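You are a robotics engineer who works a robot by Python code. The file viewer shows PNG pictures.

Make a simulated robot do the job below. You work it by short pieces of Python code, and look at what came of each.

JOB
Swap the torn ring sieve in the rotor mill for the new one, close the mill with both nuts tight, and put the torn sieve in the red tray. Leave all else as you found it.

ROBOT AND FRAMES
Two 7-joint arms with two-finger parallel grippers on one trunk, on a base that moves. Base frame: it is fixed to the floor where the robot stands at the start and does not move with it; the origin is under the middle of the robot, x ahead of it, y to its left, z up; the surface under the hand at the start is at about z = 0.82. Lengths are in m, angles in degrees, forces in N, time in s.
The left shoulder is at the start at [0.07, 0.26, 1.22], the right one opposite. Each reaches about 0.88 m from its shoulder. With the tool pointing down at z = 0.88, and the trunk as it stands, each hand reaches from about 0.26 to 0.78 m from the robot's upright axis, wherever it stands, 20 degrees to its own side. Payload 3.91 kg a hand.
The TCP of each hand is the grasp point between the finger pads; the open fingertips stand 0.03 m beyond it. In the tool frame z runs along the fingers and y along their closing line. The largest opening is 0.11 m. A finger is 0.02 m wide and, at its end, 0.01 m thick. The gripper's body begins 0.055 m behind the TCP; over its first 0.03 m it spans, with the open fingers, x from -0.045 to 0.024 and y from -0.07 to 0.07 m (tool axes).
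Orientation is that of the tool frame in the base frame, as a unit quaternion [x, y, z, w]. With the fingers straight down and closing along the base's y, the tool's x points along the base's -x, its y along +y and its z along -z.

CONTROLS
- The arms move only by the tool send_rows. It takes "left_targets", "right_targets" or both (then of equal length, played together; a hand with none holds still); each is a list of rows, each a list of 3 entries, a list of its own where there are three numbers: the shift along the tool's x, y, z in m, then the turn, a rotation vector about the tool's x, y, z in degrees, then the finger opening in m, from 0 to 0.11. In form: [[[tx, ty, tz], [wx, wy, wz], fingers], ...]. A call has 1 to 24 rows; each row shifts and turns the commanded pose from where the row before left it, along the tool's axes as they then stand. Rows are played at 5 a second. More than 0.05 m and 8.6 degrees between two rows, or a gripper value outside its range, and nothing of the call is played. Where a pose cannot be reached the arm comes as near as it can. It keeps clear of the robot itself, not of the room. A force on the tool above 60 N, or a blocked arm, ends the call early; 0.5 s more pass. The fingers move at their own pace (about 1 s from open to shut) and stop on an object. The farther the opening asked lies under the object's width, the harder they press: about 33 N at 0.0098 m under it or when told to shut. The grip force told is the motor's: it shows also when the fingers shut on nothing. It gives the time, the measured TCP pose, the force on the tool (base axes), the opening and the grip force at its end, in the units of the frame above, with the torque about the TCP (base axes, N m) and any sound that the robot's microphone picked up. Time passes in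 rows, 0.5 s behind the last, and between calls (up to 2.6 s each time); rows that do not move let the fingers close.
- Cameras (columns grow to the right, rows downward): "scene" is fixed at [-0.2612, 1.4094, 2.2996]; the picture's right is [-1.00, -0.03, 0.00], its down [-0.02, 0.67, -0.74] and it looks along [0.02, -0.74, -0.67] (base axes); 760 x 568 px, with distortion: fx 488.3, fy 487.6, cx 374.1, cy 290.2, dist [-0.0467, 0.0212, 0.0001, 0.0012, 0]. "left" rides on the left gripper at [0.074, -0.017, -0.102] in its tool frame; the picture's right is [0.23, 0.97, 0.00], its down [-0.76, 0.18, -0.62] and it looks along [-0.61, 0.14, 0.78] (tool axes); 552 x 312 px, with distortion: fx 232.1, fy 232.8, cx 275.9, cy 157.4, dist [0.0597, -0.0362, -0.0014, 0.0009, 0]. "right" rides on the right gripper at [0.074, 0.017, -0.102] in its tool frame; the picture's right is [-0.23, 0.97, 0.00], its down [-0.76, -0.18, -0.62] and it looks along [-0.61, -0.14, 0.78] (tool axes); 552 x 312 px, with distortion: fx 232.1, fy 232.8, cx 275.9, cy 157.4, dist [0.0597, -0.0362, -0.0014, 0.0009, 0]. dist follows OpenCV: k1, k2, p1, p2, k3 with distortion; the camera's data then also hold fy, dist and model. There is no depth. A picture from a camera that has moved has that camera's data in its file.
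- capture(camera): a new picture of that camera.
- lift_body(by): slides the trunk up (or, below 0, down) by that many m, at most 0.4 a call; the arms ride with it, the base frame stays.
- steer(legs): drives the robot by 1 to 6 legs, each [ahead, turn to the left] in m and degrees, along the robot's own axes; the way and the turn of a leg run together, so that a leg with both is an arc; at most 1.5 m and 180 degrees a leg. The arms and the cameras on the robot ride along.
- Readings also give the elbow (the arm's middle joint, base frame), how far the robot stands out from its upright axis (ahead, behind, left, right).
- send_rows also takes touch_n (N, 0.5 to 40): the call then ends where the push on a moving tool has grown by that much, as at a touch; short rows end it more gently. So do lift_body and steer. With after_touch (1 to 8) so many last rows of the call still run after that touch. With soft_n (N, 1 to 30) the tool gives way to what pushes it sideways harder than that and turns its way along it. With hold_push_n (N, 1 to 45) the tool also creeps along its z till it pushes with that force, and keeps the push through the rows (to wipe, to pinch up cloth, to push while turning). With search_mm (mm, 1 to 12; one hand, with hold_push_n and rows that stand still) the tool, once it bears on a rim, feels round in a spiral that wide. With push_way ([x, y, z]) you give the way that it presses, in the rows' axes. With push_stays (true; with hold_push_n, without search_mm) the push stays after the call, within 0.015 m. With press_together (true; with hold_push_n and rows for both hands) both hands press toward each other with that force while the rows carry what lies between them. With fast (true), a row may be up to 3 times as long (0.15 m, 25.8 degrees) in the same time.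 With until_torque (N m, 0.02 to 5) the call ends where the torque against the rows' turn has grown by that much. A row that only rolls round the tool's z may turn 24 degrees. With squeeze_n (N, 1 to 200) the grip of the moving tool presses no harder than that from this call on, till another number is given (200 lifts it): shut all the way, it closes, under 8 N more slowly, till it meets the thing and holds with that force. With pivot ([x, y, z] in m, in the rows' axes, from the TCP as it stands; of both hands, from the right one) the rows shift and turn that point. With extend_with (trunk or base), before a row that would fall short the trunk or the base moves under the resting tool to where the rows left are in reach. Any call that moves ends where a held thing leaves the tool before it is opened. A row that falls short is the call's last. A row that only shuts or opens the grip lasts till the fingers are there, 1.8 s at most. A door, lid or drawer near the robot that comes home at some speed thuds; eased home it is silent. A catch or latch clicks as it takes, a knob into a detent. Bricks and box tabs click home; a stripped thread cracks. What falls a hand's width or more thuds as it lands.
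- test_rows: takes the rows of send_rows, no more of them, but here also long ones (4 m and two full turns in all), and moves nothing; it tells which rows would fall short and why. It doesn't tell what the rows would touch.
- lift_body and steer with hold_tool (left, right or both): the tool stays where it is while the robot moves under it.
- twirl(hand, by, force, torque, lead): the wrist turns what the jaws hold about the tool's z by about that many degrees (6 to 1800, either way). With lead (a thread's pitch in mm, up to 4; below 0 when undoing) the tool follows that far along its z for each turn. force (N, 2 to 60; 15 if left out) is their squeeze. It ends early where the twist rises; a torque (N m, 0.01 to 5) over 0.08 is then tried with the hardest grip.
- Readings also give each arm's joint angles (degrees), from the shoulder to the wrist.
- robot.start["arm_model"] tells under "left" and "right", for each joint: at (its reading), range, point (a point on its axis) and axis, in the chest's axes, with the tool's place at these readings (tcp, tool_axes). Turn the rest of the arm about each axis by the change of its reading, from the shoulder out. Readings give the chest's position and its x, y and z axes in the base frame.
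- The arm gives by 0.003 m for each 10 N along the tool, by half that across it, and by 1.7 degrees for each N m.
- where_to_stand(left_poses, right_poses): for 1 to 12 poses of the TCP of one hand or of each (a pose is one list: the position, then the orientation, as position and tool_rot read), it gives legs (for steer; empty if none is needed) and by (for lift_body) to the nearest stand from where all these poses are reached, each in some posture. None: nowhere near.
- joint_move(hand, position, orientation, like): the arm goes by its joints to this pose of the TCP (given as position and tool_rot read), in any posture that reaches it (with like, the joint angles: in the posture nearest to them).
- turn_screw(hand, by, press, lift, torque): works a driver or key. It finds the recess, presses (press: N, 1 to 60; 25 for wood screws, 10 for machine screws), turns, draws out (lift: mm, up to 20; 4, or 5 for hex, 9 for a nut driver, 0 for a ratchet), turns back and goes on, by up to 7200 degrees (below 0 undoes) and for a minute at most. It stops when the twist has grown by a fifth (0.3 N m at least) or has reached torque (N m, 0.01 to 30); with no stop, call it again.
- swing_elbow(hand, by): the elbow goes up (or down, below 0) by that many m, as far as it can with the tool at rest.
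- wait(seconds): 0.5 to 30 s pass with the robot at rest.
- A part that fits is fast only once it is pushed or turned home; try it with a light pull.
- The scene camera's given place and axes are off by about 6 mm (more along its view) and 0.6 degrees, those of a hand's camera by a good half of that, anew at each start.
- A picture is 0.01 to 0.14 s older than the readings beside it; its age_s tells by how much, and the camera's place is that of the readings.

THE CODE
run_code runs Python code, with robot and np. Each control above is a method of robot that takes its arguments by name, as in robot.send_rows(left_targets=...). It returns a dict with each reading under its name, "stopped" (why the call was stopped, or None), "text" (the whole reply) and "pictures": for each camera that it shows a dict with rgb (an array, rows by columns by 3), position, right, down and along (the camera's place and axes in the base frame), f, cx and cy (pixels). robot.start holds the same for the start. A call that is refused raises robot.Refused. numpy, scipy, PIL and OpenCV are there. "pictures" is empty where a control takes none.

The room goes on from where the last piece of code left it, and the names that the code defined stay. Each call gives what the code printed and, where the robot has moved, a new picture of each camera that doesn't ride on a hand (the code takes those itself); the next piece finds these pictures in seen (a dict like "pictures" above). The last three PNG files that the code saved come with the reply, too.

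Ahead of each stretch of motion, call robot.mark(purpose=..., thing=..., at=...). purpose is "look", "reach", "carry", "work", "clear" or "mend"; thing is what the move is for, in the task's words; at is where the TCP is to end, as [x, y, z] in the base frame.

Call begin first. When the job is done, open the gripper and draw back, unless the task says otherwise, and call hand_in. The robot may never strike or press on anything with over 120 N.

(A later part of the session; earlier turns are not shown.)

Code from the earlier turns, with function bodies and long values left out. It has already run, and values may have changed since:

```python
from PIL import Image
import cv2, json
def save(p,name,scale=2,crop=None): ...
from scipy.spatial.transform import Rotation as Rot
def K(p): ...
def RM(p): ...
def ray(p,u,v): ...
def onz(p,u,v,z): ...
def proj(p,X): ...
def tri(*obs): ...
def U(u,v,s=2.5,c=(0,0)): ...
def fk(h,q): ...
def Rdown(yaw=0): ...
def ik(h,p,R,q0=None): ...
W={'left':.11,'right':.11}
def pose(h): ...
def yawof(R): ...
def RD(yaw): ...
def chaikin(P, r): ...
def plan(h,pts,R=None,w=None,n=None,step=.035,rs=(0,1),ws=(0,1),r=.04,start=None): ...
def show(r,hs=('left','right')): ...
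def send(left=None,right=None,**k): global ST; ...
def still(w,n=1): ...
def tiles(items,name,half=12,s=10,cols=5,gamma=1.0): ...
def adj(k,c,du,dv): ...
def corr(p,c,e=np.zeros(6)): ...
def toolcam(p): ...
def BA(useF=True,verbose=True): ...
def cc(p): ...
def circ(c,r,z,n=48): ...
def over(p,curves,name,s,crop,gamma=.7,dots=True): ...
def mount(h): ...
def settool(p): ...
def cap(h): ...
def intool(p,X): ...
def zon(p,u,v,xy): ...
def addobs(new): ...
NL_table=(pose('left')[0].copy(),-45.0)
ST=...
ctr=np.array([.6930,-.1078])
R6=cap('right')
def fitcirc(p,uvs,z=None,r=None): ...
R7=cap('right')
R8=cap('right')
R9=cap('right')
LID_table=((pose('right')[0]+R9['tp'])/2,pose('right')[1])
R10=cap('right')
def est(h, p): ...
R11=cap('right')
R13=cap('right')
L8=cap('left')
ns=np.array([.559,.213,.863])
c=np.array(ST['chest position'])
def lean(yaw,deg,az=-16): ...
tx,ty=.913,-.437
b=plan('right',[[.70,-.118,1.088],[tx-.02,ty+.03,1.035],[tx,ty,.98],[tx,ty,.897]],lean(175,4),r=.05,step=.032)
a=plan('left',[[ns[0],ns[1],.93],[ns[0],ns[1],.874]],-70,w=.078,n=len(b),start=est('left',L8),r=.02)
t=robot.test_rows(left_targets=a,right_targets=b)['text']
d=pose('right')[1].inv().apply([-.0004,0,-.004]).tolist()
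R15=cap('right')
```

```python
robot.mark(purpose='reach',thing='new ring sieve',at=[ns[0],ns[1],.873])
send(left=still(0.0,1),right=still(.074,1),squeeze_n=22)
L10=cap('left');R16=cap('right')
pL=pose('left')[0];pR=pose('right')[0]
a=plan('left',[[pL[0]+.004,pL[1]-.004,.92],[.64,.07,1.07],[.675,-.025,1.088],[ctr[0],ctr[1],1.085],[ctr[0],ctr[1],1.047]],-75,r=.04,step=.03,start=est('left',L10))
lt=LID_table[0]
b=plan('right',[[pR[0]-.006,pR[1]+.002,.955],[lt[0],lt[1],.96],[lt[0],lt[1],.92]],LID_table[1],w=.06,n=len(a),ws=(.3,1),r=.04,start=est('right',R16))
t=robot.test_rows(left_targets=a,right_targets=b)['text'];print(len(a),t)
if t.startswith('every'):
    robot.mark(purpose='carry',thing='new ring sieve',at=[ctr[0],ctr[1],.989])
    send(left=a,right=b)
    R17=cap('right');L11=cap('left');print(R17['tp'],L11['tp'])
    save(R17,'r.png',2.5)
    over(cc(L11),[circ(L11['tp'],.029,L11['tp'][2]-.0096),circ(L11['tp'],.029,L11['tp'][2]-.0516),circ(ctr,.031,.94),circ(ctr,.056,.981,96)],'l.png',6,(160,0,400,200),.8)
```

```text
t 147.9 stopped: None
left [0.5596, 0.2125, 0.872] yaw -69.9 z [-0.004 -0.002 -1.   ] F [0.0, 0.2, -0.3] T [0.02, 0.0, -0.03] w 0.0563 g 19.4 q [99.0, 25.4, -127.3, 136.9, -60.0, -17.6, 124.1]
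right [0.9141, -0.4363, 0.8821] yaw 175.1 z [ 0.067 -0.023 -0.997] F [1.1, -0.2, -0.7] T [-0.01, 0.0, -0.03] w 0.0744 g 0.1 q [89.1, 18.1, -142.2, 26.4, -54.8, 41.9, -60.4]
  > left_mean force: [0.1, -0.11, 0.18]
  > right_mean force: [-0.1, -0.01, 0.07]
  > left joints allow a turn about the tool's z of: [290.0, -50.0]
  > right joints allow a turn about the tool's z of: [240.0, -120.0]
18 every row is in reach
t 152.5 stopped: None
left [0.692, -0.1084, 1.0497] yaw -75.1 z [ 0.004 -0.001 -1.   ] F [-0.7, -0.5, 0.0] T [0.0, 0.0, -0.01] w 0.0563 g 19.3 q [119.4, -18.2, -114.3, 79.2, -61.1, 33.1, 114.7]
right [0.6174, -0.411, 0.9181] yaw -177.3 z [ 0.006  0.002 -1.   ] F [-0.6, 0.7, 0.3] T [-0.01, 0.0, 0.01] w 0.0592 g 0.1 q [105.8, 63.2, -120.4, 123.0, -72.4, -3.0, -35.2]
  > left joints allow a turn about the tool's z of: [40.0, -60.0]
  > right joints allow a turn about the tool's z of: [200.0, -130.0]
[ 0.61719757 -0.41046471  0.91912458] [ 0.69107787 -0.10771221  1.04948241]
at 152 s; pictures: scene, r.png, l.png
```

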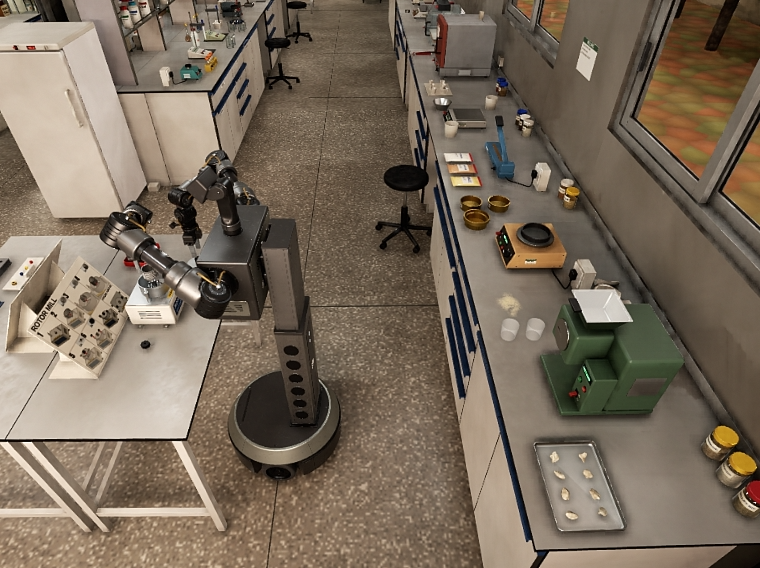

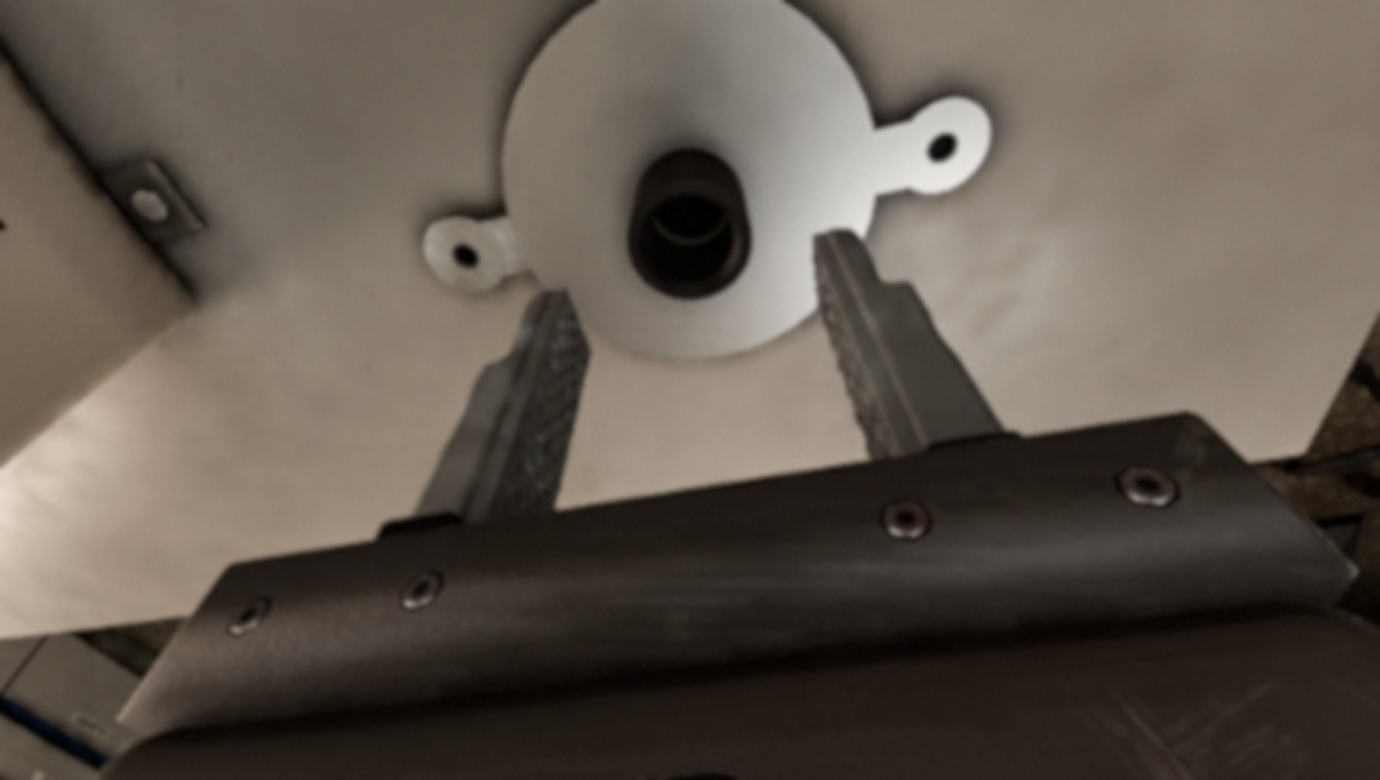

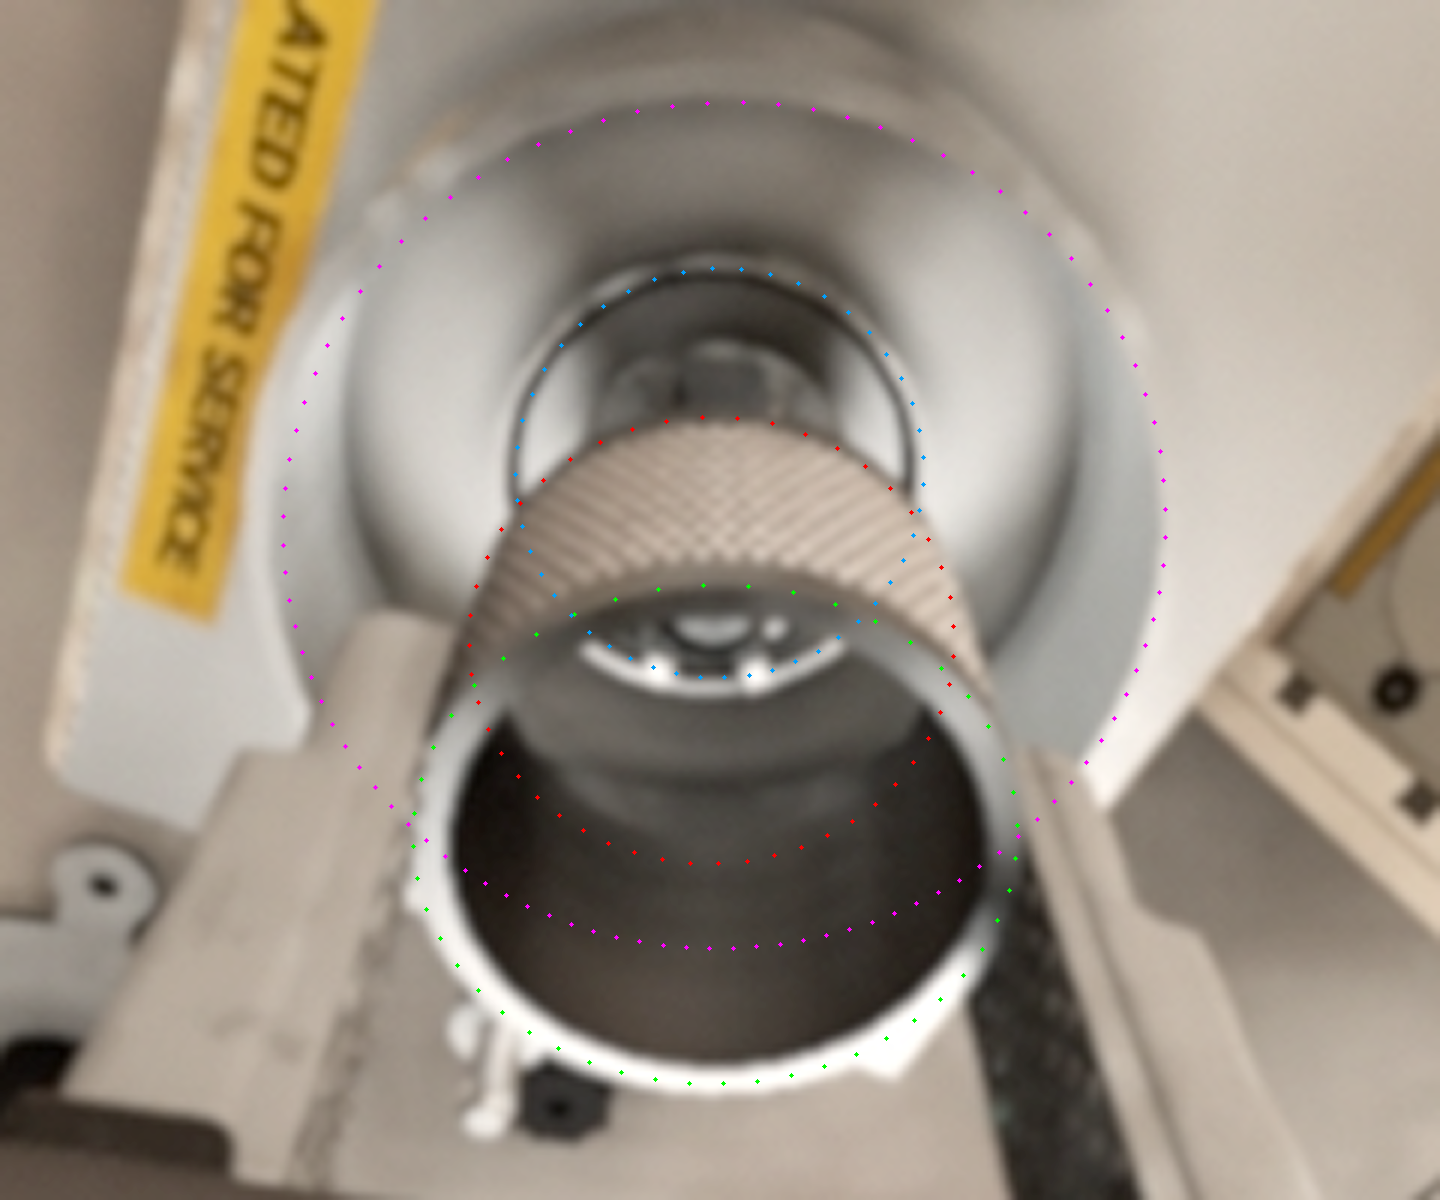

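```python
robot.mark(purpose='carry',thing='new ring sieve',at=[ctr[0],ctr[1],.988])
a=plan('left',[[.6922,-.1080,.998]],-75,step=.008,start=est('left',L11))
send(left=a,touch_n=4)
L12=cap('left');print(L12['tp'])
def sv(p,name):
    Rt=Rot.from_quat(p['tq'])
    over(cc(p),[p['tp']+Rt.apply(circ([0,0],.029,.0096)),p['tp']+Rt.apply(circ([0,0],.029,.0516)),circ(ctr,.031,.94),circ(ctr,.056,.981,96)],name,7,(160,0,400,200),.7)
sv(L12,'l.png')
```

```text
t 155.2 stopped: None
left [0.6938, -0.1073, 0.9963] yaw -74.7 z [-0.004 -0.002 -1.   ] F [0.9, -0.4, -0.5] T [0.0, -0.01, -0.01] w 0.0563 g 19.2 q [113.2, -18.9, -116.7, 78.6, -59.8, 28.3, 115.1]
  > left joints allow a turn about the tool's z of: [50.0, -60.0]
[ 0.69363352 -0.10666299  0.99649862]
at 155 s; pictures: scene, l.png
```

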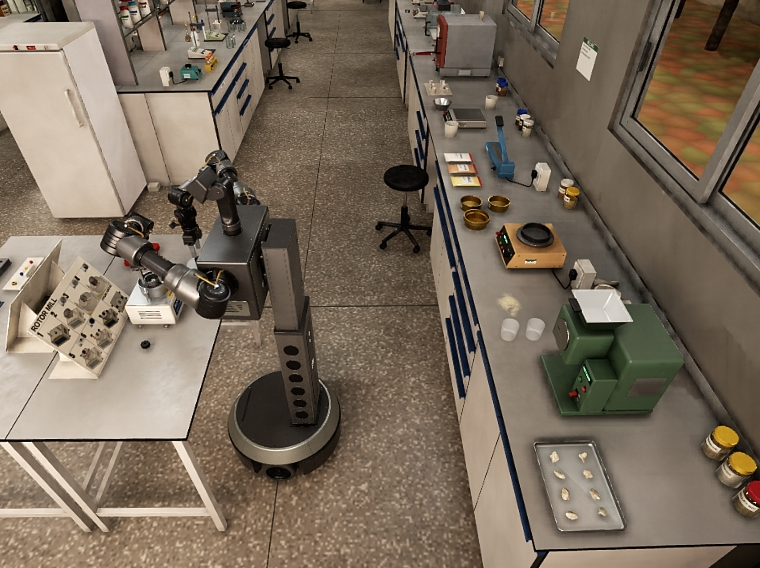

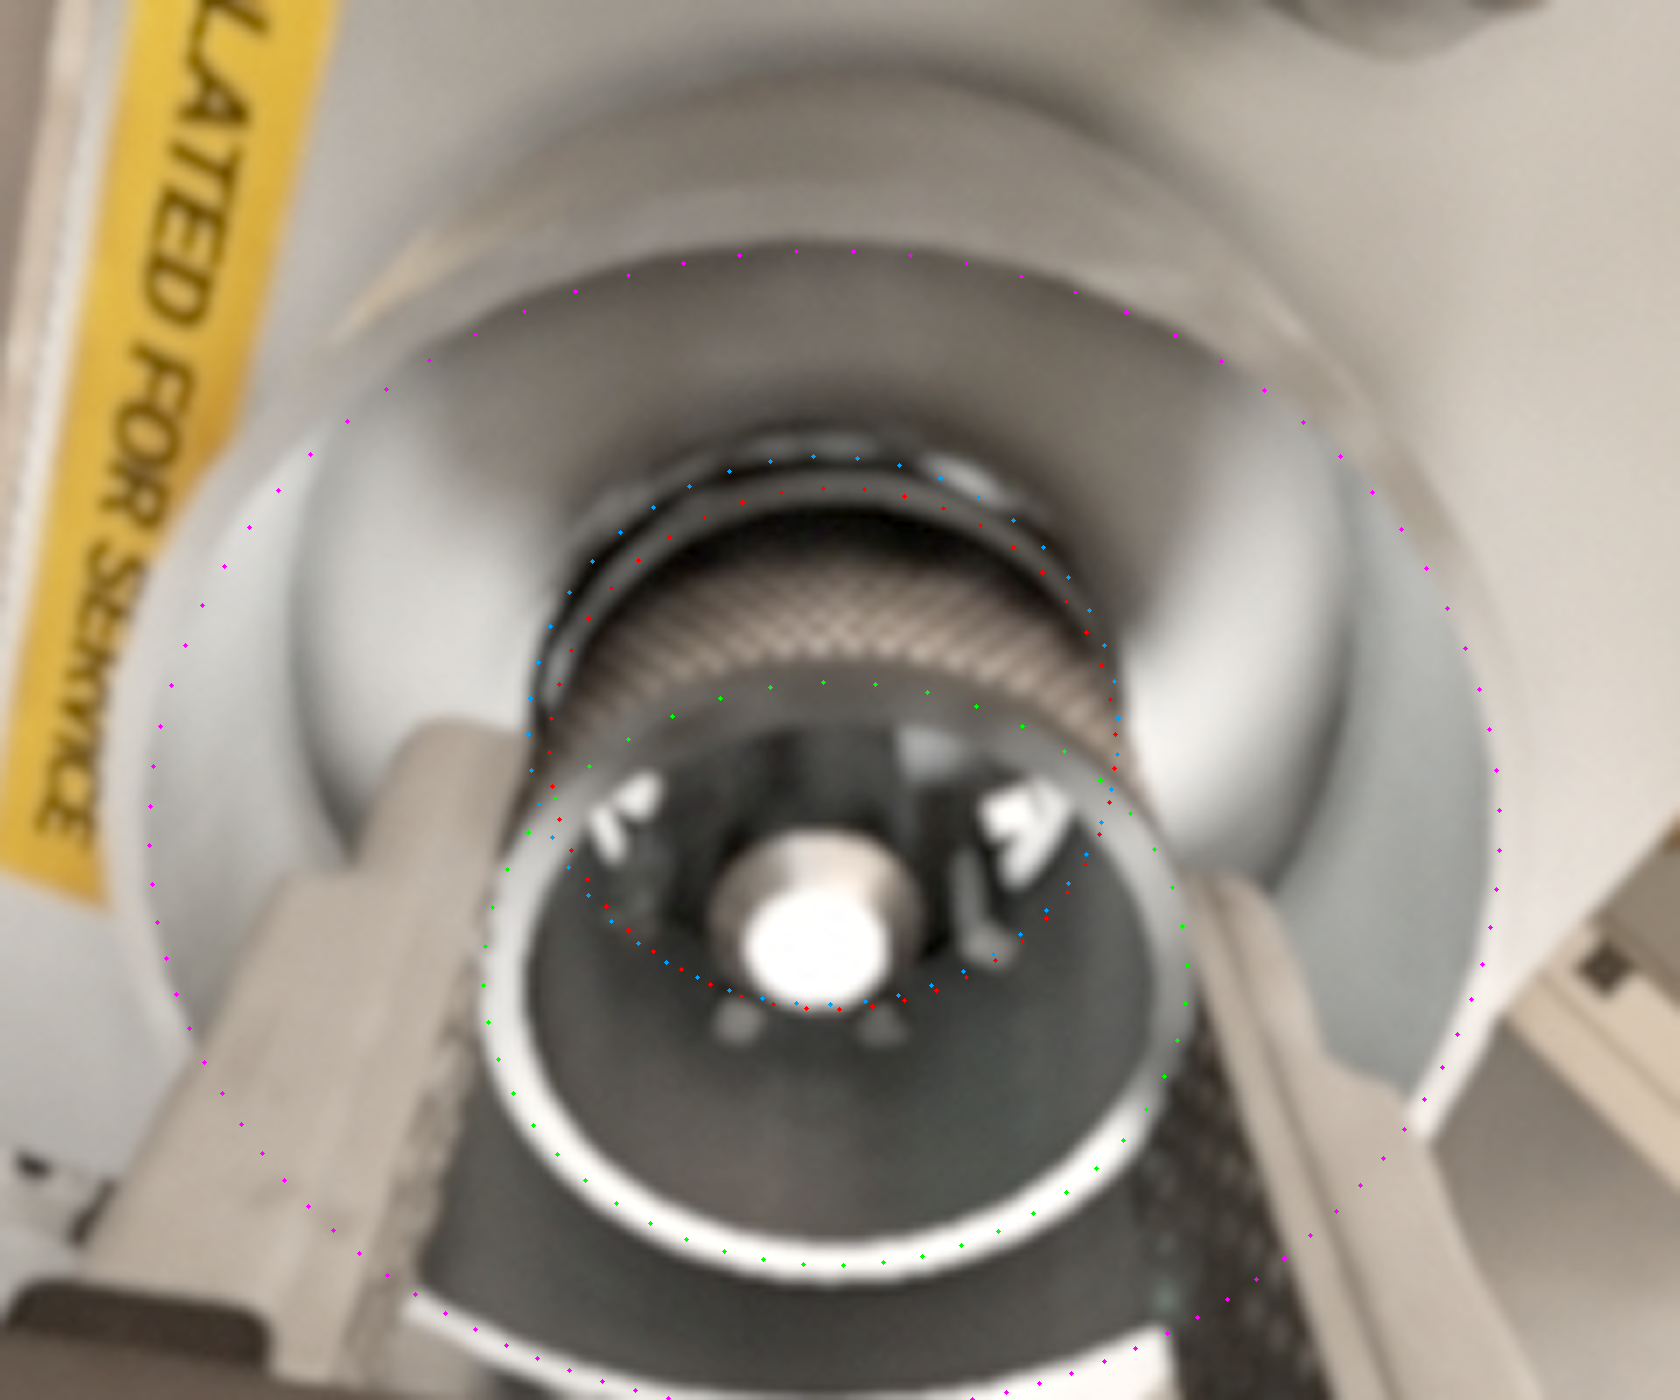

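```python
hR=[(cc(R10),*U(745,607,7,(170,0))),(cc(R11),*U(716,809,6,(160,0)))]
print([zon(*h,ctr) for h in hR])
hub=tri(*hR,(cc(L12),*U(816,947,7,(160,0))));print(hub)
print('hub in tool',intool(L12,onz(cc(L12),*U(816,947,7,(160,0)),hub[0][2])))
rim=[U(*uv,7,(160,0)) for uv in[(525,985),(1152,985),(835,1240),(835,724),(610,1160),(1060,1163)]]
f=fitcirc(cc(L12),rim,r=.0255);print(f,intool(L12,f[0][:3]))
f=fitcirc(cc(L12),rim,z=L12['tp'][2]-.009);print(f,intool(L12,np.r_[f[0][:2],L12['tp'][2]-.009]))
f=fitcirc(cc(R11),[U(*uv,6,(160,0)) for uv in[(450,790),(985,790),(716,565),(716,1017)]],r=.0255);print('old',f)
f=fitcirc(cc(L12),[U(*uv,7,(160,0)) for uv in[(820,240),(140,830),(1492,830),(410,1295),(1165,1328),(1405,1115),(305,440)]],z=.980);print('pan',f)
```

```text
[array([ 0.6932, -0.1067,  0.9763]), array([ 0.693 , -0.1079,  0.978 ])]
(array([ 0.6926, -0.1073,  0.9766]), [0.0009, 0.0006, 0.0004])
hub in tool [-0.00048246 -0.00145032  0.01990407]
(array([ 0.6934, -0.1057,  0.9883,  0.02  ]), np.float64(0.0001)) [9.96669449e-04 5.53932212e-05 8.19773407e-03]
(array([ 0.6936, -0.1062,  0.9966,  0.0257]), np.float64(0.0001)) [0.00046231 0.00011996 0.0089993 ]
old (array([ 0.6916, -0.1077,  0.9774,  0.02  ]), np.float64(0.0001))
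pan (array([ 0.6925, -0.1084,  0.98  ,  0.0565]), np.float64(0.0002))
at 155 s; pictures: none, as the robot has not moved
```

```python
send(left=[[[-.0012,-.0014,.0005],[0,0,0],0.0]]+[[[0,0,.0015],[0,0,0],0.0] for _ in range(9)],touch_n=6)
L13=cap('left');print(L13['tp']);sv(L13,'l.png')
```

```text
t 157.8 stopped: stopped in row 10 (left hand): the force on the tool changed by as much as was asked; the commanded pose now lies on the row's line, as far along as the tool got
left [0.6923, -0.1093, 0.9865] yaw -74.7 z [-0.004 -0.002 -1.   ] F [-0.1, 1.0, 1.3] T [0.02, -0.03, -0.02] w 0.0563 g 19.3 q [111.9, -19.4, -116.9, 78.4, -59.7, 27.0, 115.3]
  > left joints allow a turn about the tool's z of: [50.0, -60.0]
  > stopped in row 10 (left hand): the force on the tool changed by as much as was asked; the commanded pose now lies on the row's line, as far along as the tool got
[ 0.69152263 -0.11024666  0.98541868]
at 158 s; pictures: scene, l.png
```

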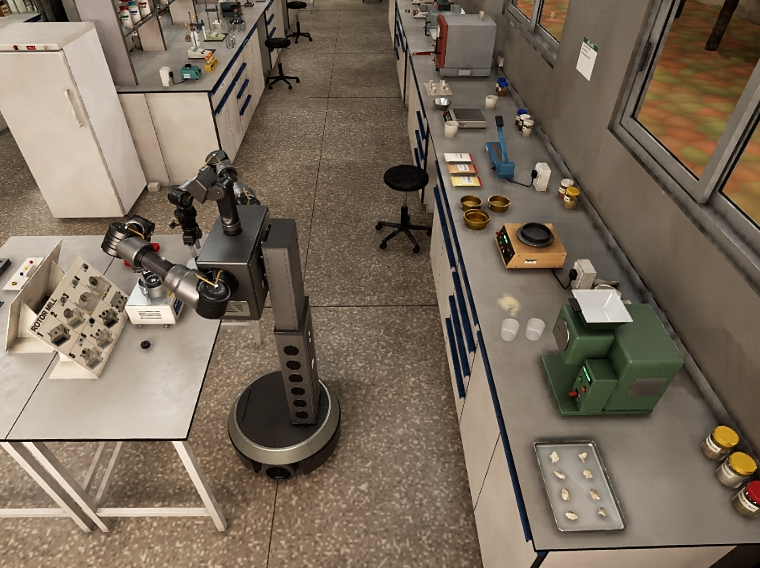

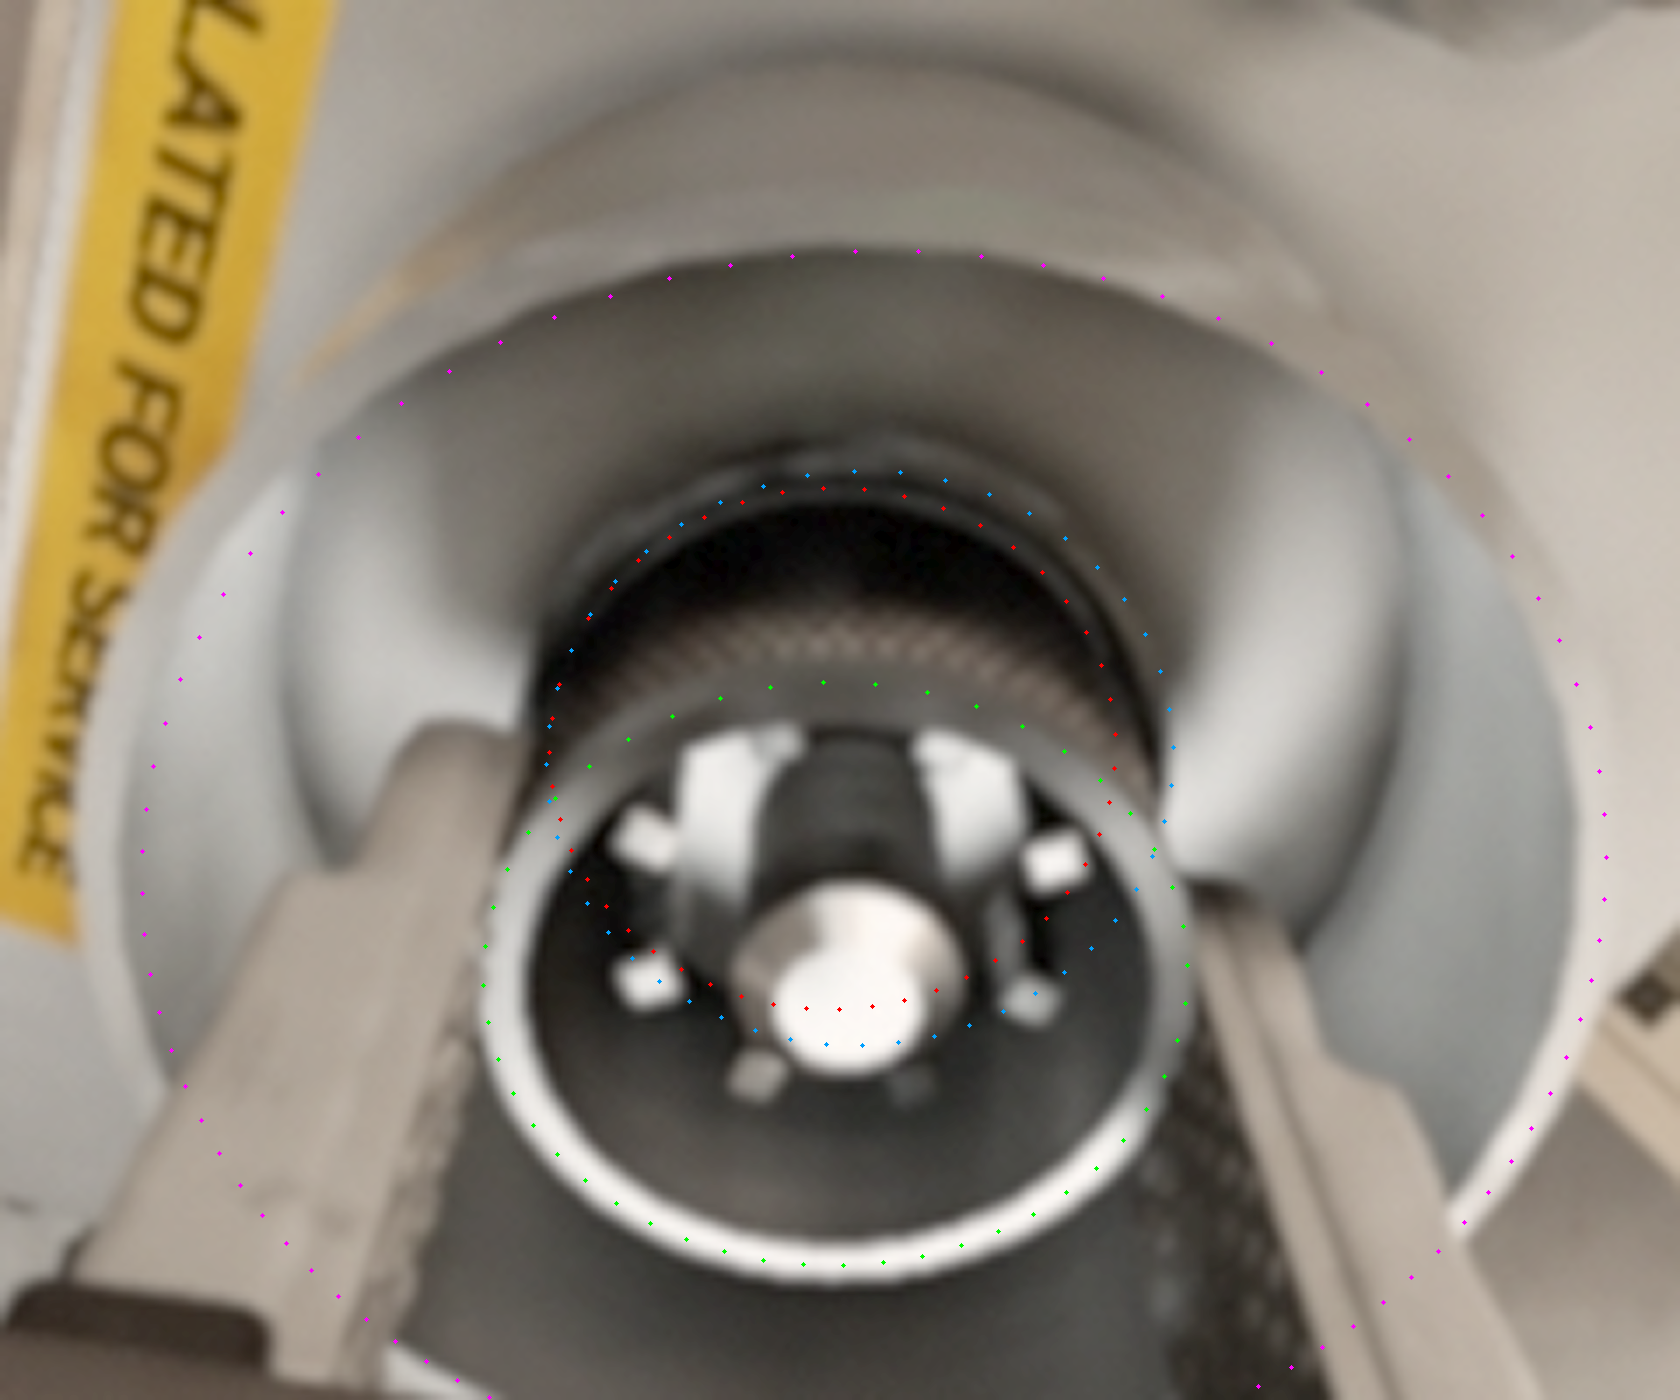

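```python
def holes(p,uvs,z):
    P=np.array([onz(cc(p),*uv,z) for uv in uvs]);d=P[0]-P[1]
    return P.mean(0).round(4),round(float(np.degrees(np.arctan2(-d[0],d[1]))),2),np.linalg.norm(d).round(4),intool(p,P.mean(0)).round(4),round(yawof(Rot.from_quat(p['tq'])),2)
print(holes(R17,[U(464,255),U(941,147)],.825));print(holes(R9,[U(404,344),U(1031,214)],.825));print(holes(R8,[U(404,343),U(1030,213)],R8['tp'][2]-.0355))
lc=holes(R17,[U(464,255),U(941,147)],.825)[0]
robot.mark(purpose='clear',thing='new ring sieve',at=[.682,.124,.91])
pL=est('left',L13)[0];W['left']=.068;nt=NL_table[0]
a=plan('left',[[pL[0],pL[1],1.075],[nt[0],nt[1],1.06],[nt[0],nt[1],.905]],-45,w=.05,ws=(.3,1),r=.04,step=.034,start=est('left',L13))
b=plan('right',[[lc[0],lc[1],.90],[lc[0],lc[1],.8605]],-177,w=.052,n=len(a),r=.01,start=est('right',R17))
a=still(.068,1)+a;b=still(.06,1)+b
t=robot.test_rows(left_targets=a,right_targets=b)['text'];print(len(a),t)
if t.startswith('every') and np.linalg.norm(lc[:2]-lt[:2])<.003:
    send(left=a,right=b)
    R18=cap('right');L14=cap('left');print(R18['tp'],L14['tp'])
    save(R18,'r.png',2.5);save(L14,'l.png',2.5)
```

```text
(array([ 0.6165, -0.4081,  0.825 ]), 2.54, np.float64(0.1647), array([-0.001 , -0.0023,  0.0941]), -177.15)
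(array([ 0.6169, -0.4092,  0.825 ]), 2.72, np.float64(0.1649), array([-0.0005, -0.0006,  0.0355]), -176.99)
(array([ 0.6917, -0.1082,  1.0213]), 2.52, np.float64(0.1644), array([-0.0002, -0.0005,  0.0355]), -177.09)
17 every row is in reach
t 161.9 stopped: None
left [0.6845, 0.1301, 0.9084] yaw -45.3 z [-0.003  0.003 -1.   ] F [-0.1, 0.0, 0.2] T [0.0, 0.03, -0.03] w 0.0515 g 0.1 q [103.2, 14.8, -120.5, 109.9, -60.7, 3.5, 137.1]
right [0.6167, -0.4079, 0.8599] yaw -177.2 z [ 0.004  0.004 -1.   ] F [1.3, 0.0, -0.6] T [-0.04, -0.01, -0.01] w 0.0532 g 0.0 q [96.8, 61.5, -121.5, 118.9, -65.6, -9.2, -38.2]
  > left joints allow a turn about the tool's z of: [310.0, -40.0]
  > right joints allow a turn about the tool's z of: [210.0, -130.0]
[ 0.61620731 -0.40747957  0.86068644] [0.68525303 0.12883814 0.90677454]
at 162 s; pictures: scene, r.png, l.png
```

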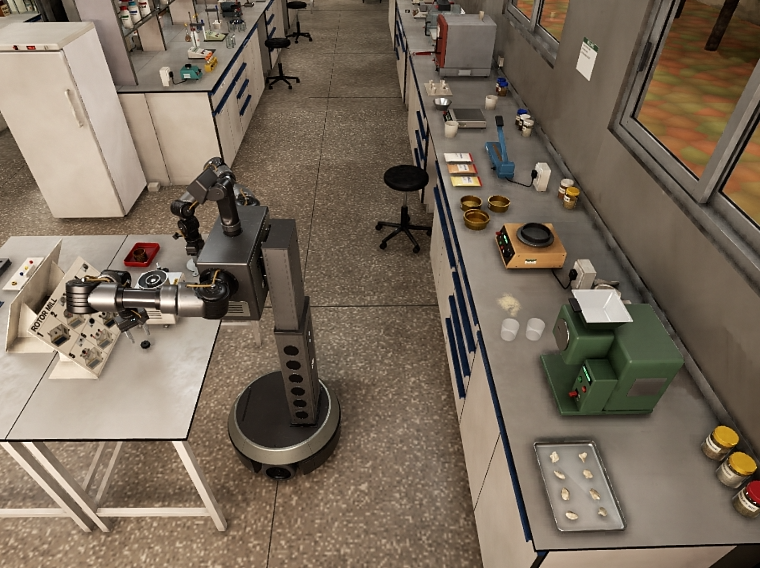

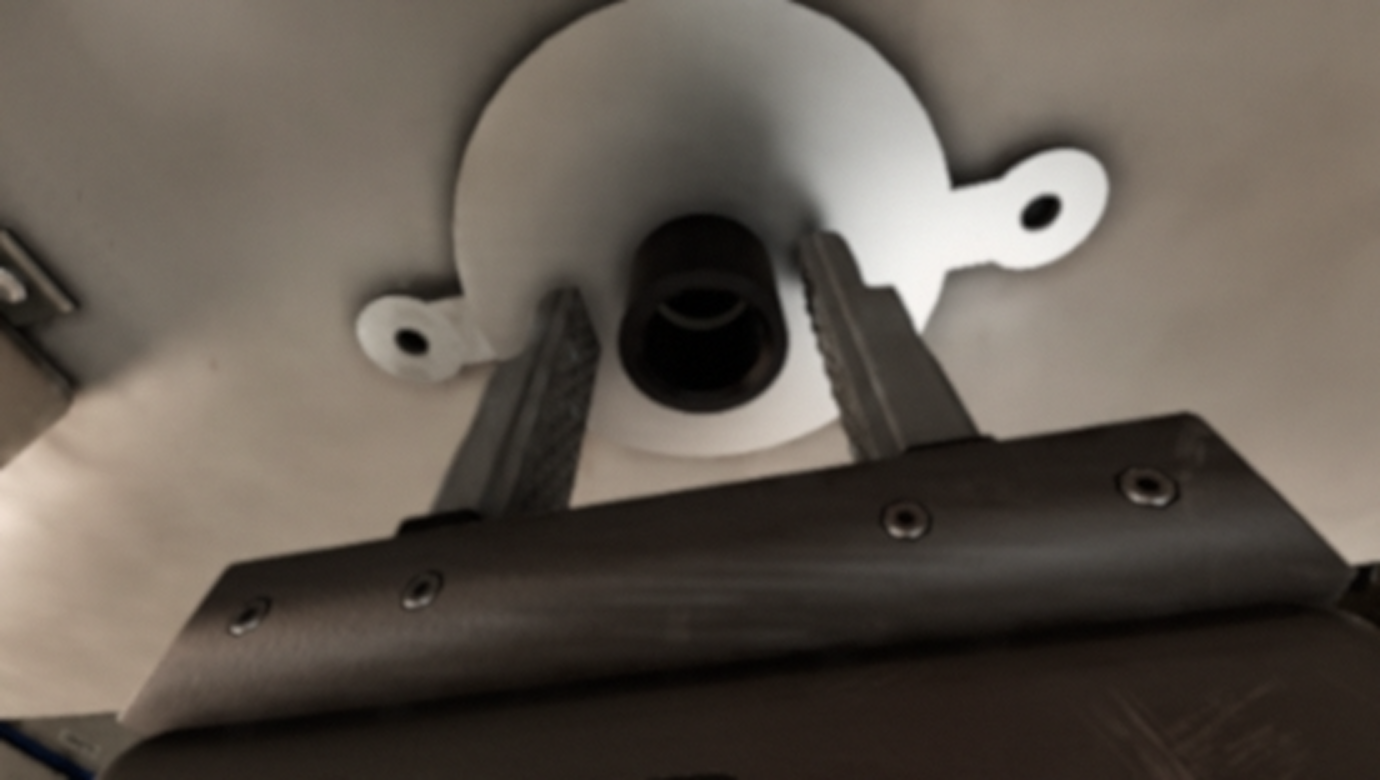

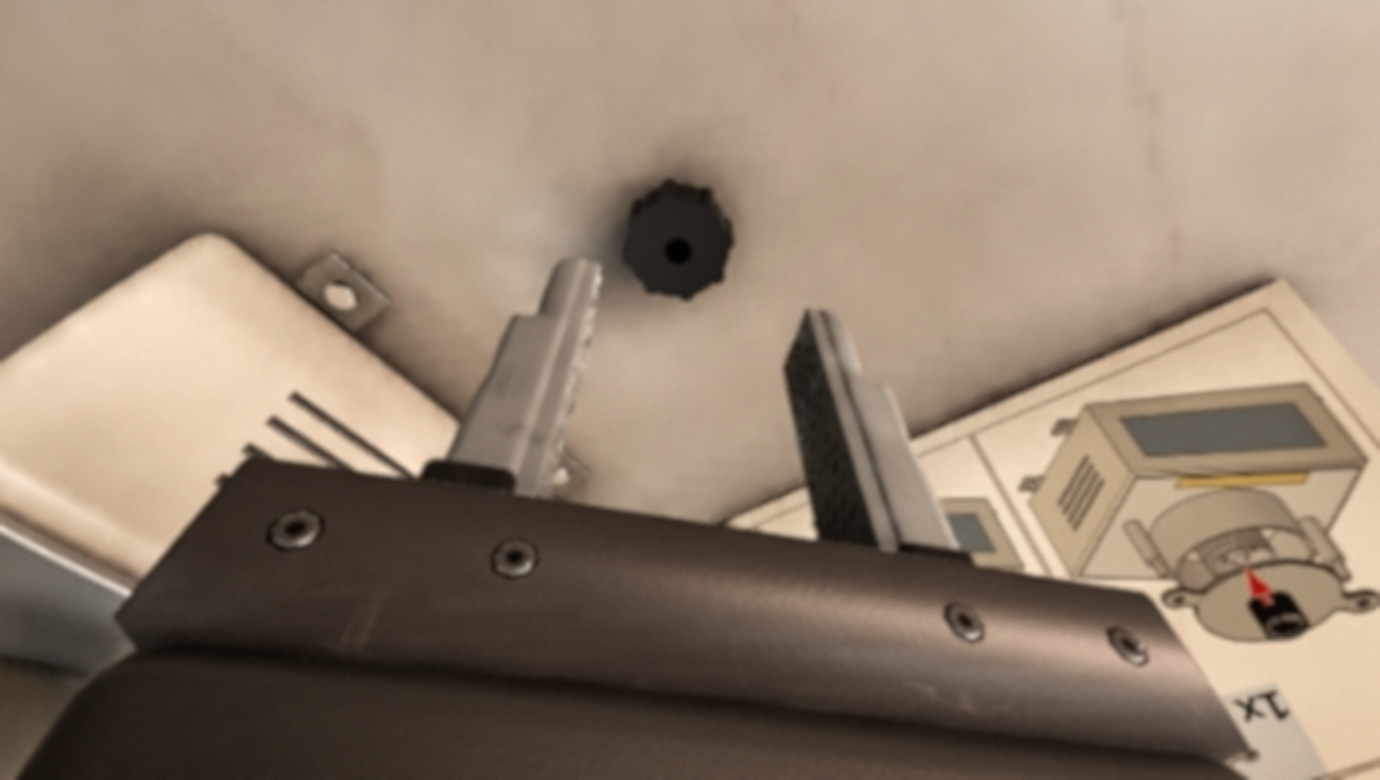

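```python
save(seen['scene'],'s.png',12,(115,235,200,305))
nl=onz(cc(L14),*U(678,251),.8425);print(nl,NL_table)
robot.mark(purpose='reach',thing='mill lid',at=[lc[0],lc[1],.8605])
send(right=[[[0,.002,0],[0,0,0],.045]]+still(0.0,1),squeeze_n=32)
R19=cap('right');pR=est('right',R19)[0]
tg=np.array([.6922,-.1084,1.050])
b=plan('right',[[pR[0],pR[1],1.05],[.68,-.16,1.075],tg+[0,0,.022],tg],-177.05,r=.05,step=.03,start=est('right',R19))
a=plan('left',[[nl[0],nl[1],.885],[nl[0],nl[1],.857]],-45,w=.046,n=len(b),r=.012,start=est('left',L14))
t=robot.test_rows(left_targets=a,right_targets=b)['text'];print(len(a),t)
if t.startswith('every'):
    robot.mark(purpose='carry',thing='mill lid',at=[tg[0],tg[1],1.020])
    send(left=a,right=b)
    R20=cap('right');L15=cap('left');print(R20['tp'],L15['tp'])
    save(R20,'r.png',2.5);save(L15,'l.png',2.5)
```

```text
[0.68014681 0.12558282 0.8425    ] (array([0.6826, 0.1241, 0.857 ]), -45.0)
t 162.6 stopped: None
right [0.6169, -0.4101, 0.8606] yaw -177.3 z [ 0.004  0.    -1.   ] F [0.8, -1.4, 0.2] T [0.24, 0.01, -0.01] w 0.0376 g 33.2 q [96.8, 61.7, -121.5, 118.8, -65.8, -9.3, -38.6]
  > right joints allow a turn about the tool's z of: [210.0, -130.0]
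19 every row is in reach
t 166.9 stopped: None
left [0.6791, 0.1216, 0.856] yaw -44.7 z [-0.002 -0.004 -1.   ] F [0.1, 0.1, 0.1] T [-0.01, 0.0, 0.0] w 0.0453 g 0.0 q [96.6, 13.0, -122.6, 107.0, -58.2, -2.5, 136.5]
right [0.693, -0.1077, 1.0492] yaw -176.9 z [-0.002 -0.002 -1.   ] F [-0.5, -1.1, -4.6] T [0.0, 0.02, -0.04] w 0.0378 g 32.2 q [118.9, 14.2, -113.0, 110.1, -66.1, 21.1, 1.6]
  > left joints allow a turn about the tool's z of: [310.0, -40.0]
  > right joints allow a turn about the tool's z of: [170.0, -180.0]
[ 0.69185982 -0.10580783  1.0497808 ] [0.67878939 0.12105938 0.85464639]
at 167 s; pictures: scene, s.png, r.png, l.png
```

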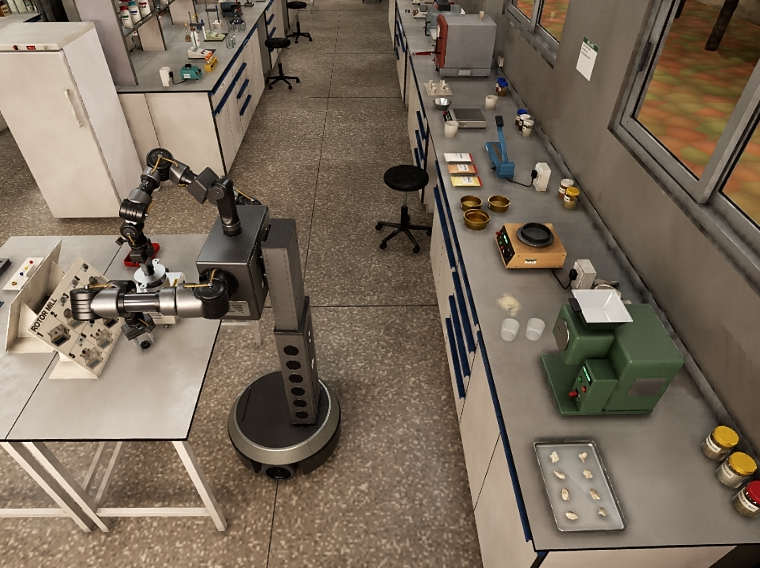

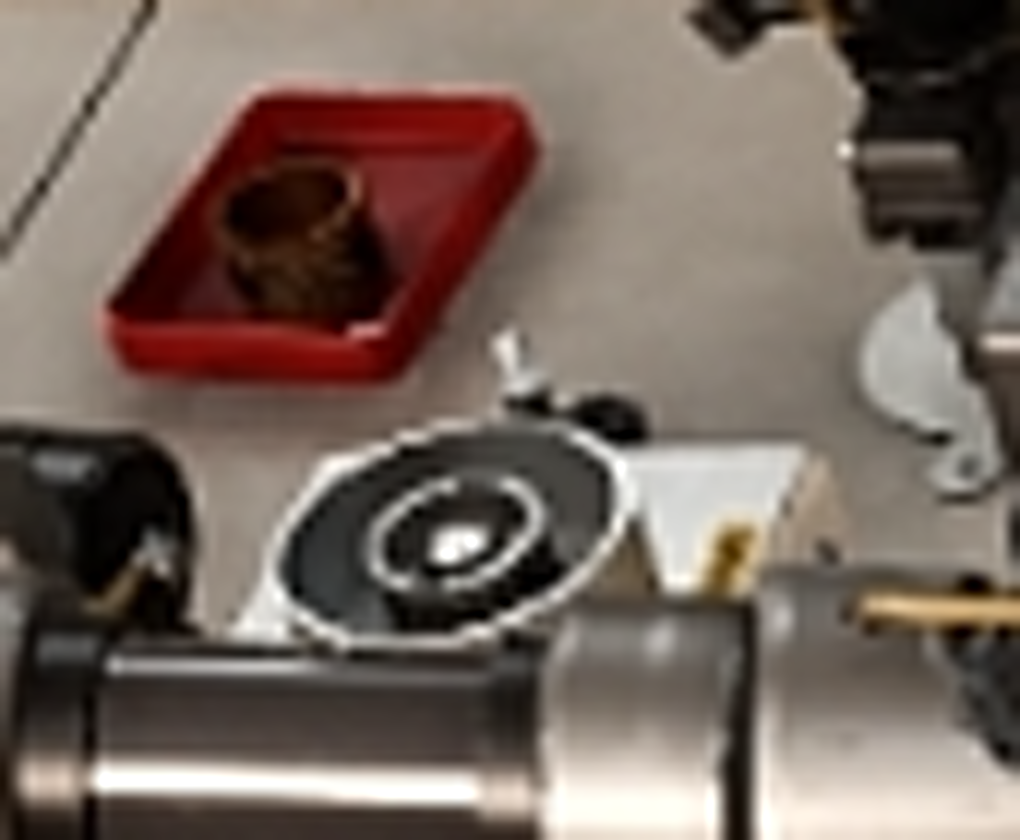

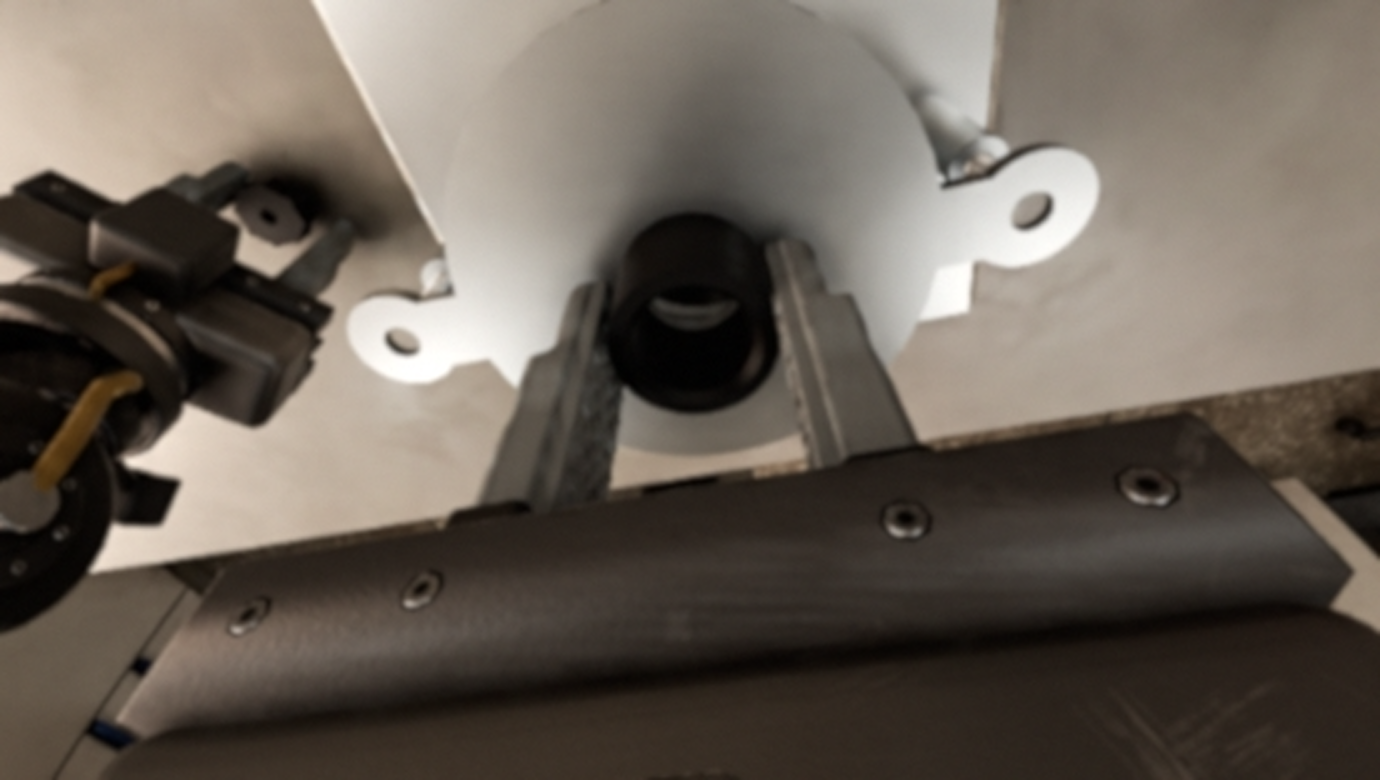

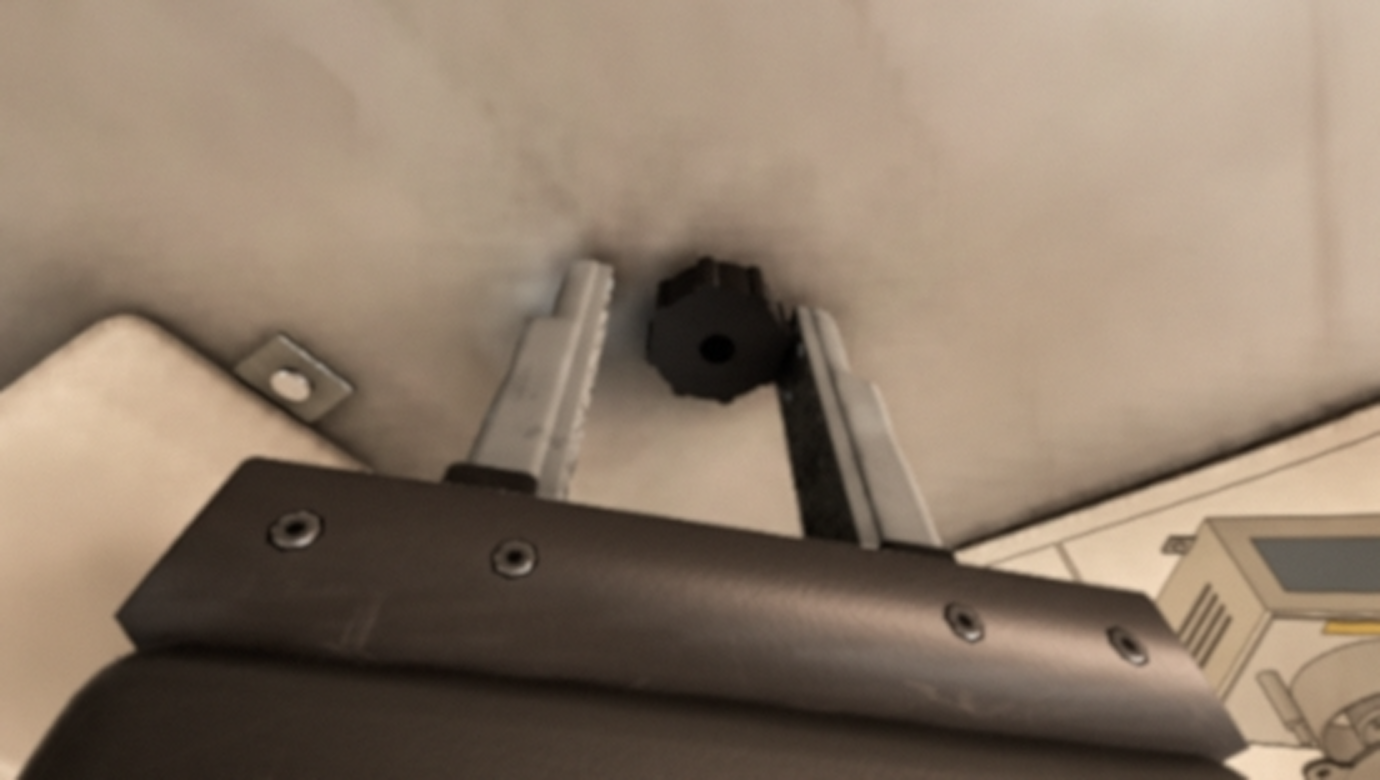

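```python
from scipy.ndimage import map_coordinates, gaussian_filter1d
th=np.radians(2.7);ex=np.array([np.cos(th),np.sin(th),0]);ey=np.array([-np.sin(th),np.cos(th),0])
def MM(a,b,z): return np.r_[ctr,z]+np.multiply.outer(a,ex)+np.multiply.outer(b,ey)
def ortho(p,z,ar,br,res=.00025):
    A,B=np.meshgrid(np.arange(ar[1],ar[0],-res),np.arange(br[1],br[0],-res),indexing='ij')
    uv=proj(cc(p),MM(A.ravel(),B.ravel(),z)).reshape(A.shape+(2,)).astype(np.float32)
    return cv2.remap(p['rgb'],uv[...,0],uv[...,1],cv2.INTER_CUBIC)
def edge(p,z,ar,br,axis,sign):
    res=.0001;g=ortho(p,z,ar,br,res).astype(float)[...,2].mean(1-axis);d=gaussian_filter1d(g,4,order=1)*sign
    i=np.argmax(d[8:-8])+8;return round(((ar,br)[axis][1]-i*res)*1000,1)
def deck(p):
    return dict(Rt=edge(p,.93,(.03,.05),(-.118,-.098),1,-1),Rf=edge(p,.93,(-.08,-.07),(-.118,-.098),1,-1),L1=edge(p,.93,(.06,.08),(.098,.118),1,1),L2=edge(p,.93,(.02,.04),(.098,.118),1,1),F=edge(p,.93,(-.097,-.077),(-.104,-.097),0,-1))
def inm(X): d=X-np.r_[ctr,0];return np.array([d@ex,d@ey]).round(4)*1000
for n,p in dict(R6=R6,R7=R7,R8=R8,R13=R13,R20=R20).items(): print(n,deck(p))
print('R7 studtop',inm(onz(cc(R7),*U(381,377),1.0)),inm(onz(cc(R7),*U(1059,239),1.0)))
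print('R13 studtop',inm(onz(cc(R13),*U(418,322),1.0)),inm(onz(cc(R13),*U(1018,195),1.0)))
print('R7 holes',inm(onz(cc(R7),*U(404,343),R7['tp'][2]-.0352)),inm(onz(cc(R7),*U(1030,213),R7['tp'][2]-.0352)))
print('R8 holes',inm(onz(cc(R8),*U(404,343),R8['tp'][2]-.0352)),inm(onz(cc(R8),*U(1030,213),R8['tp'][2]-.0352)))
print('R20 holes',inm(onz(cc(R20),*U(402,340),R20['tp'][2]-.0348)),inm(onz(cc(R20),*U(1032,209),R20['tp'][2]-.0348)))
tiles([('R8',R8,*U(404,343)),('R8',R8,*U(1030,213)),('R20',R20,*U(402,340)),('R20',R20,*U(1032,209)),('R7',R7,*U(381,377)),('R7',R7,*U(1059,239)),('R13',R13,*U(418,322)),('R13',R13,*U(1018,195))],'a.png',half=14,s=12,cols=4)
Image.fromarray(np.vstack([ortho(p,.981,(-.02,.03),(-.11,.11),.00015) for p in (R13,R8,R20)])).save('b.png')
```

```text
R6 {'Rt': np.float64(-101.9), 'Rf': np.float64(-101.8), 'L1': np.float64(105.4), 'L2': np.float64(105.7), 'F': np.float64(-83.6)}
R7 {'Rt': np.float64(-102.6), 'Rf': np.float64(-102.5), 'L1': np.float64(105.1), 'L2': np.float64(105.4), 'F': np.float64(-84.3)}
R8 {'Rt': np.float64(-98.8), 'Rf': np.float64(-102.9), 'L1': np.float64(105.5), 'L2': np.float64(105.7), 'F': np.float64(-84.2)}
R13 {'Rt': np.float64(-98.8), 'Rf': np.float64(-101.8), 'L1': np.float64(106.2), 'L2': np.float64(106.4), 'F': np.float64(-84.2)}
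R20 {'Rt': np.float64(-98.8), 'Rf': np.float64(-101.5), 'L1': np.float64(106.6), 'L2': np.float64(106.8), 'F': np.float64(-84.1)}
R7 studtop [-1.4 82.4] [ -0.9 -81.7]
R13 studtop [-1.  82.9] [ -1.3 -80.9]
R7 holes [-0.8 81.9] [ -1.  -82.2]
R8 holes [-0.9 81.7] [ -1.5 -82.4]
R20 holes [-0.1 84.4] [  0.1 -79.6]
at 167 s; pictures: a.png, b.png
```

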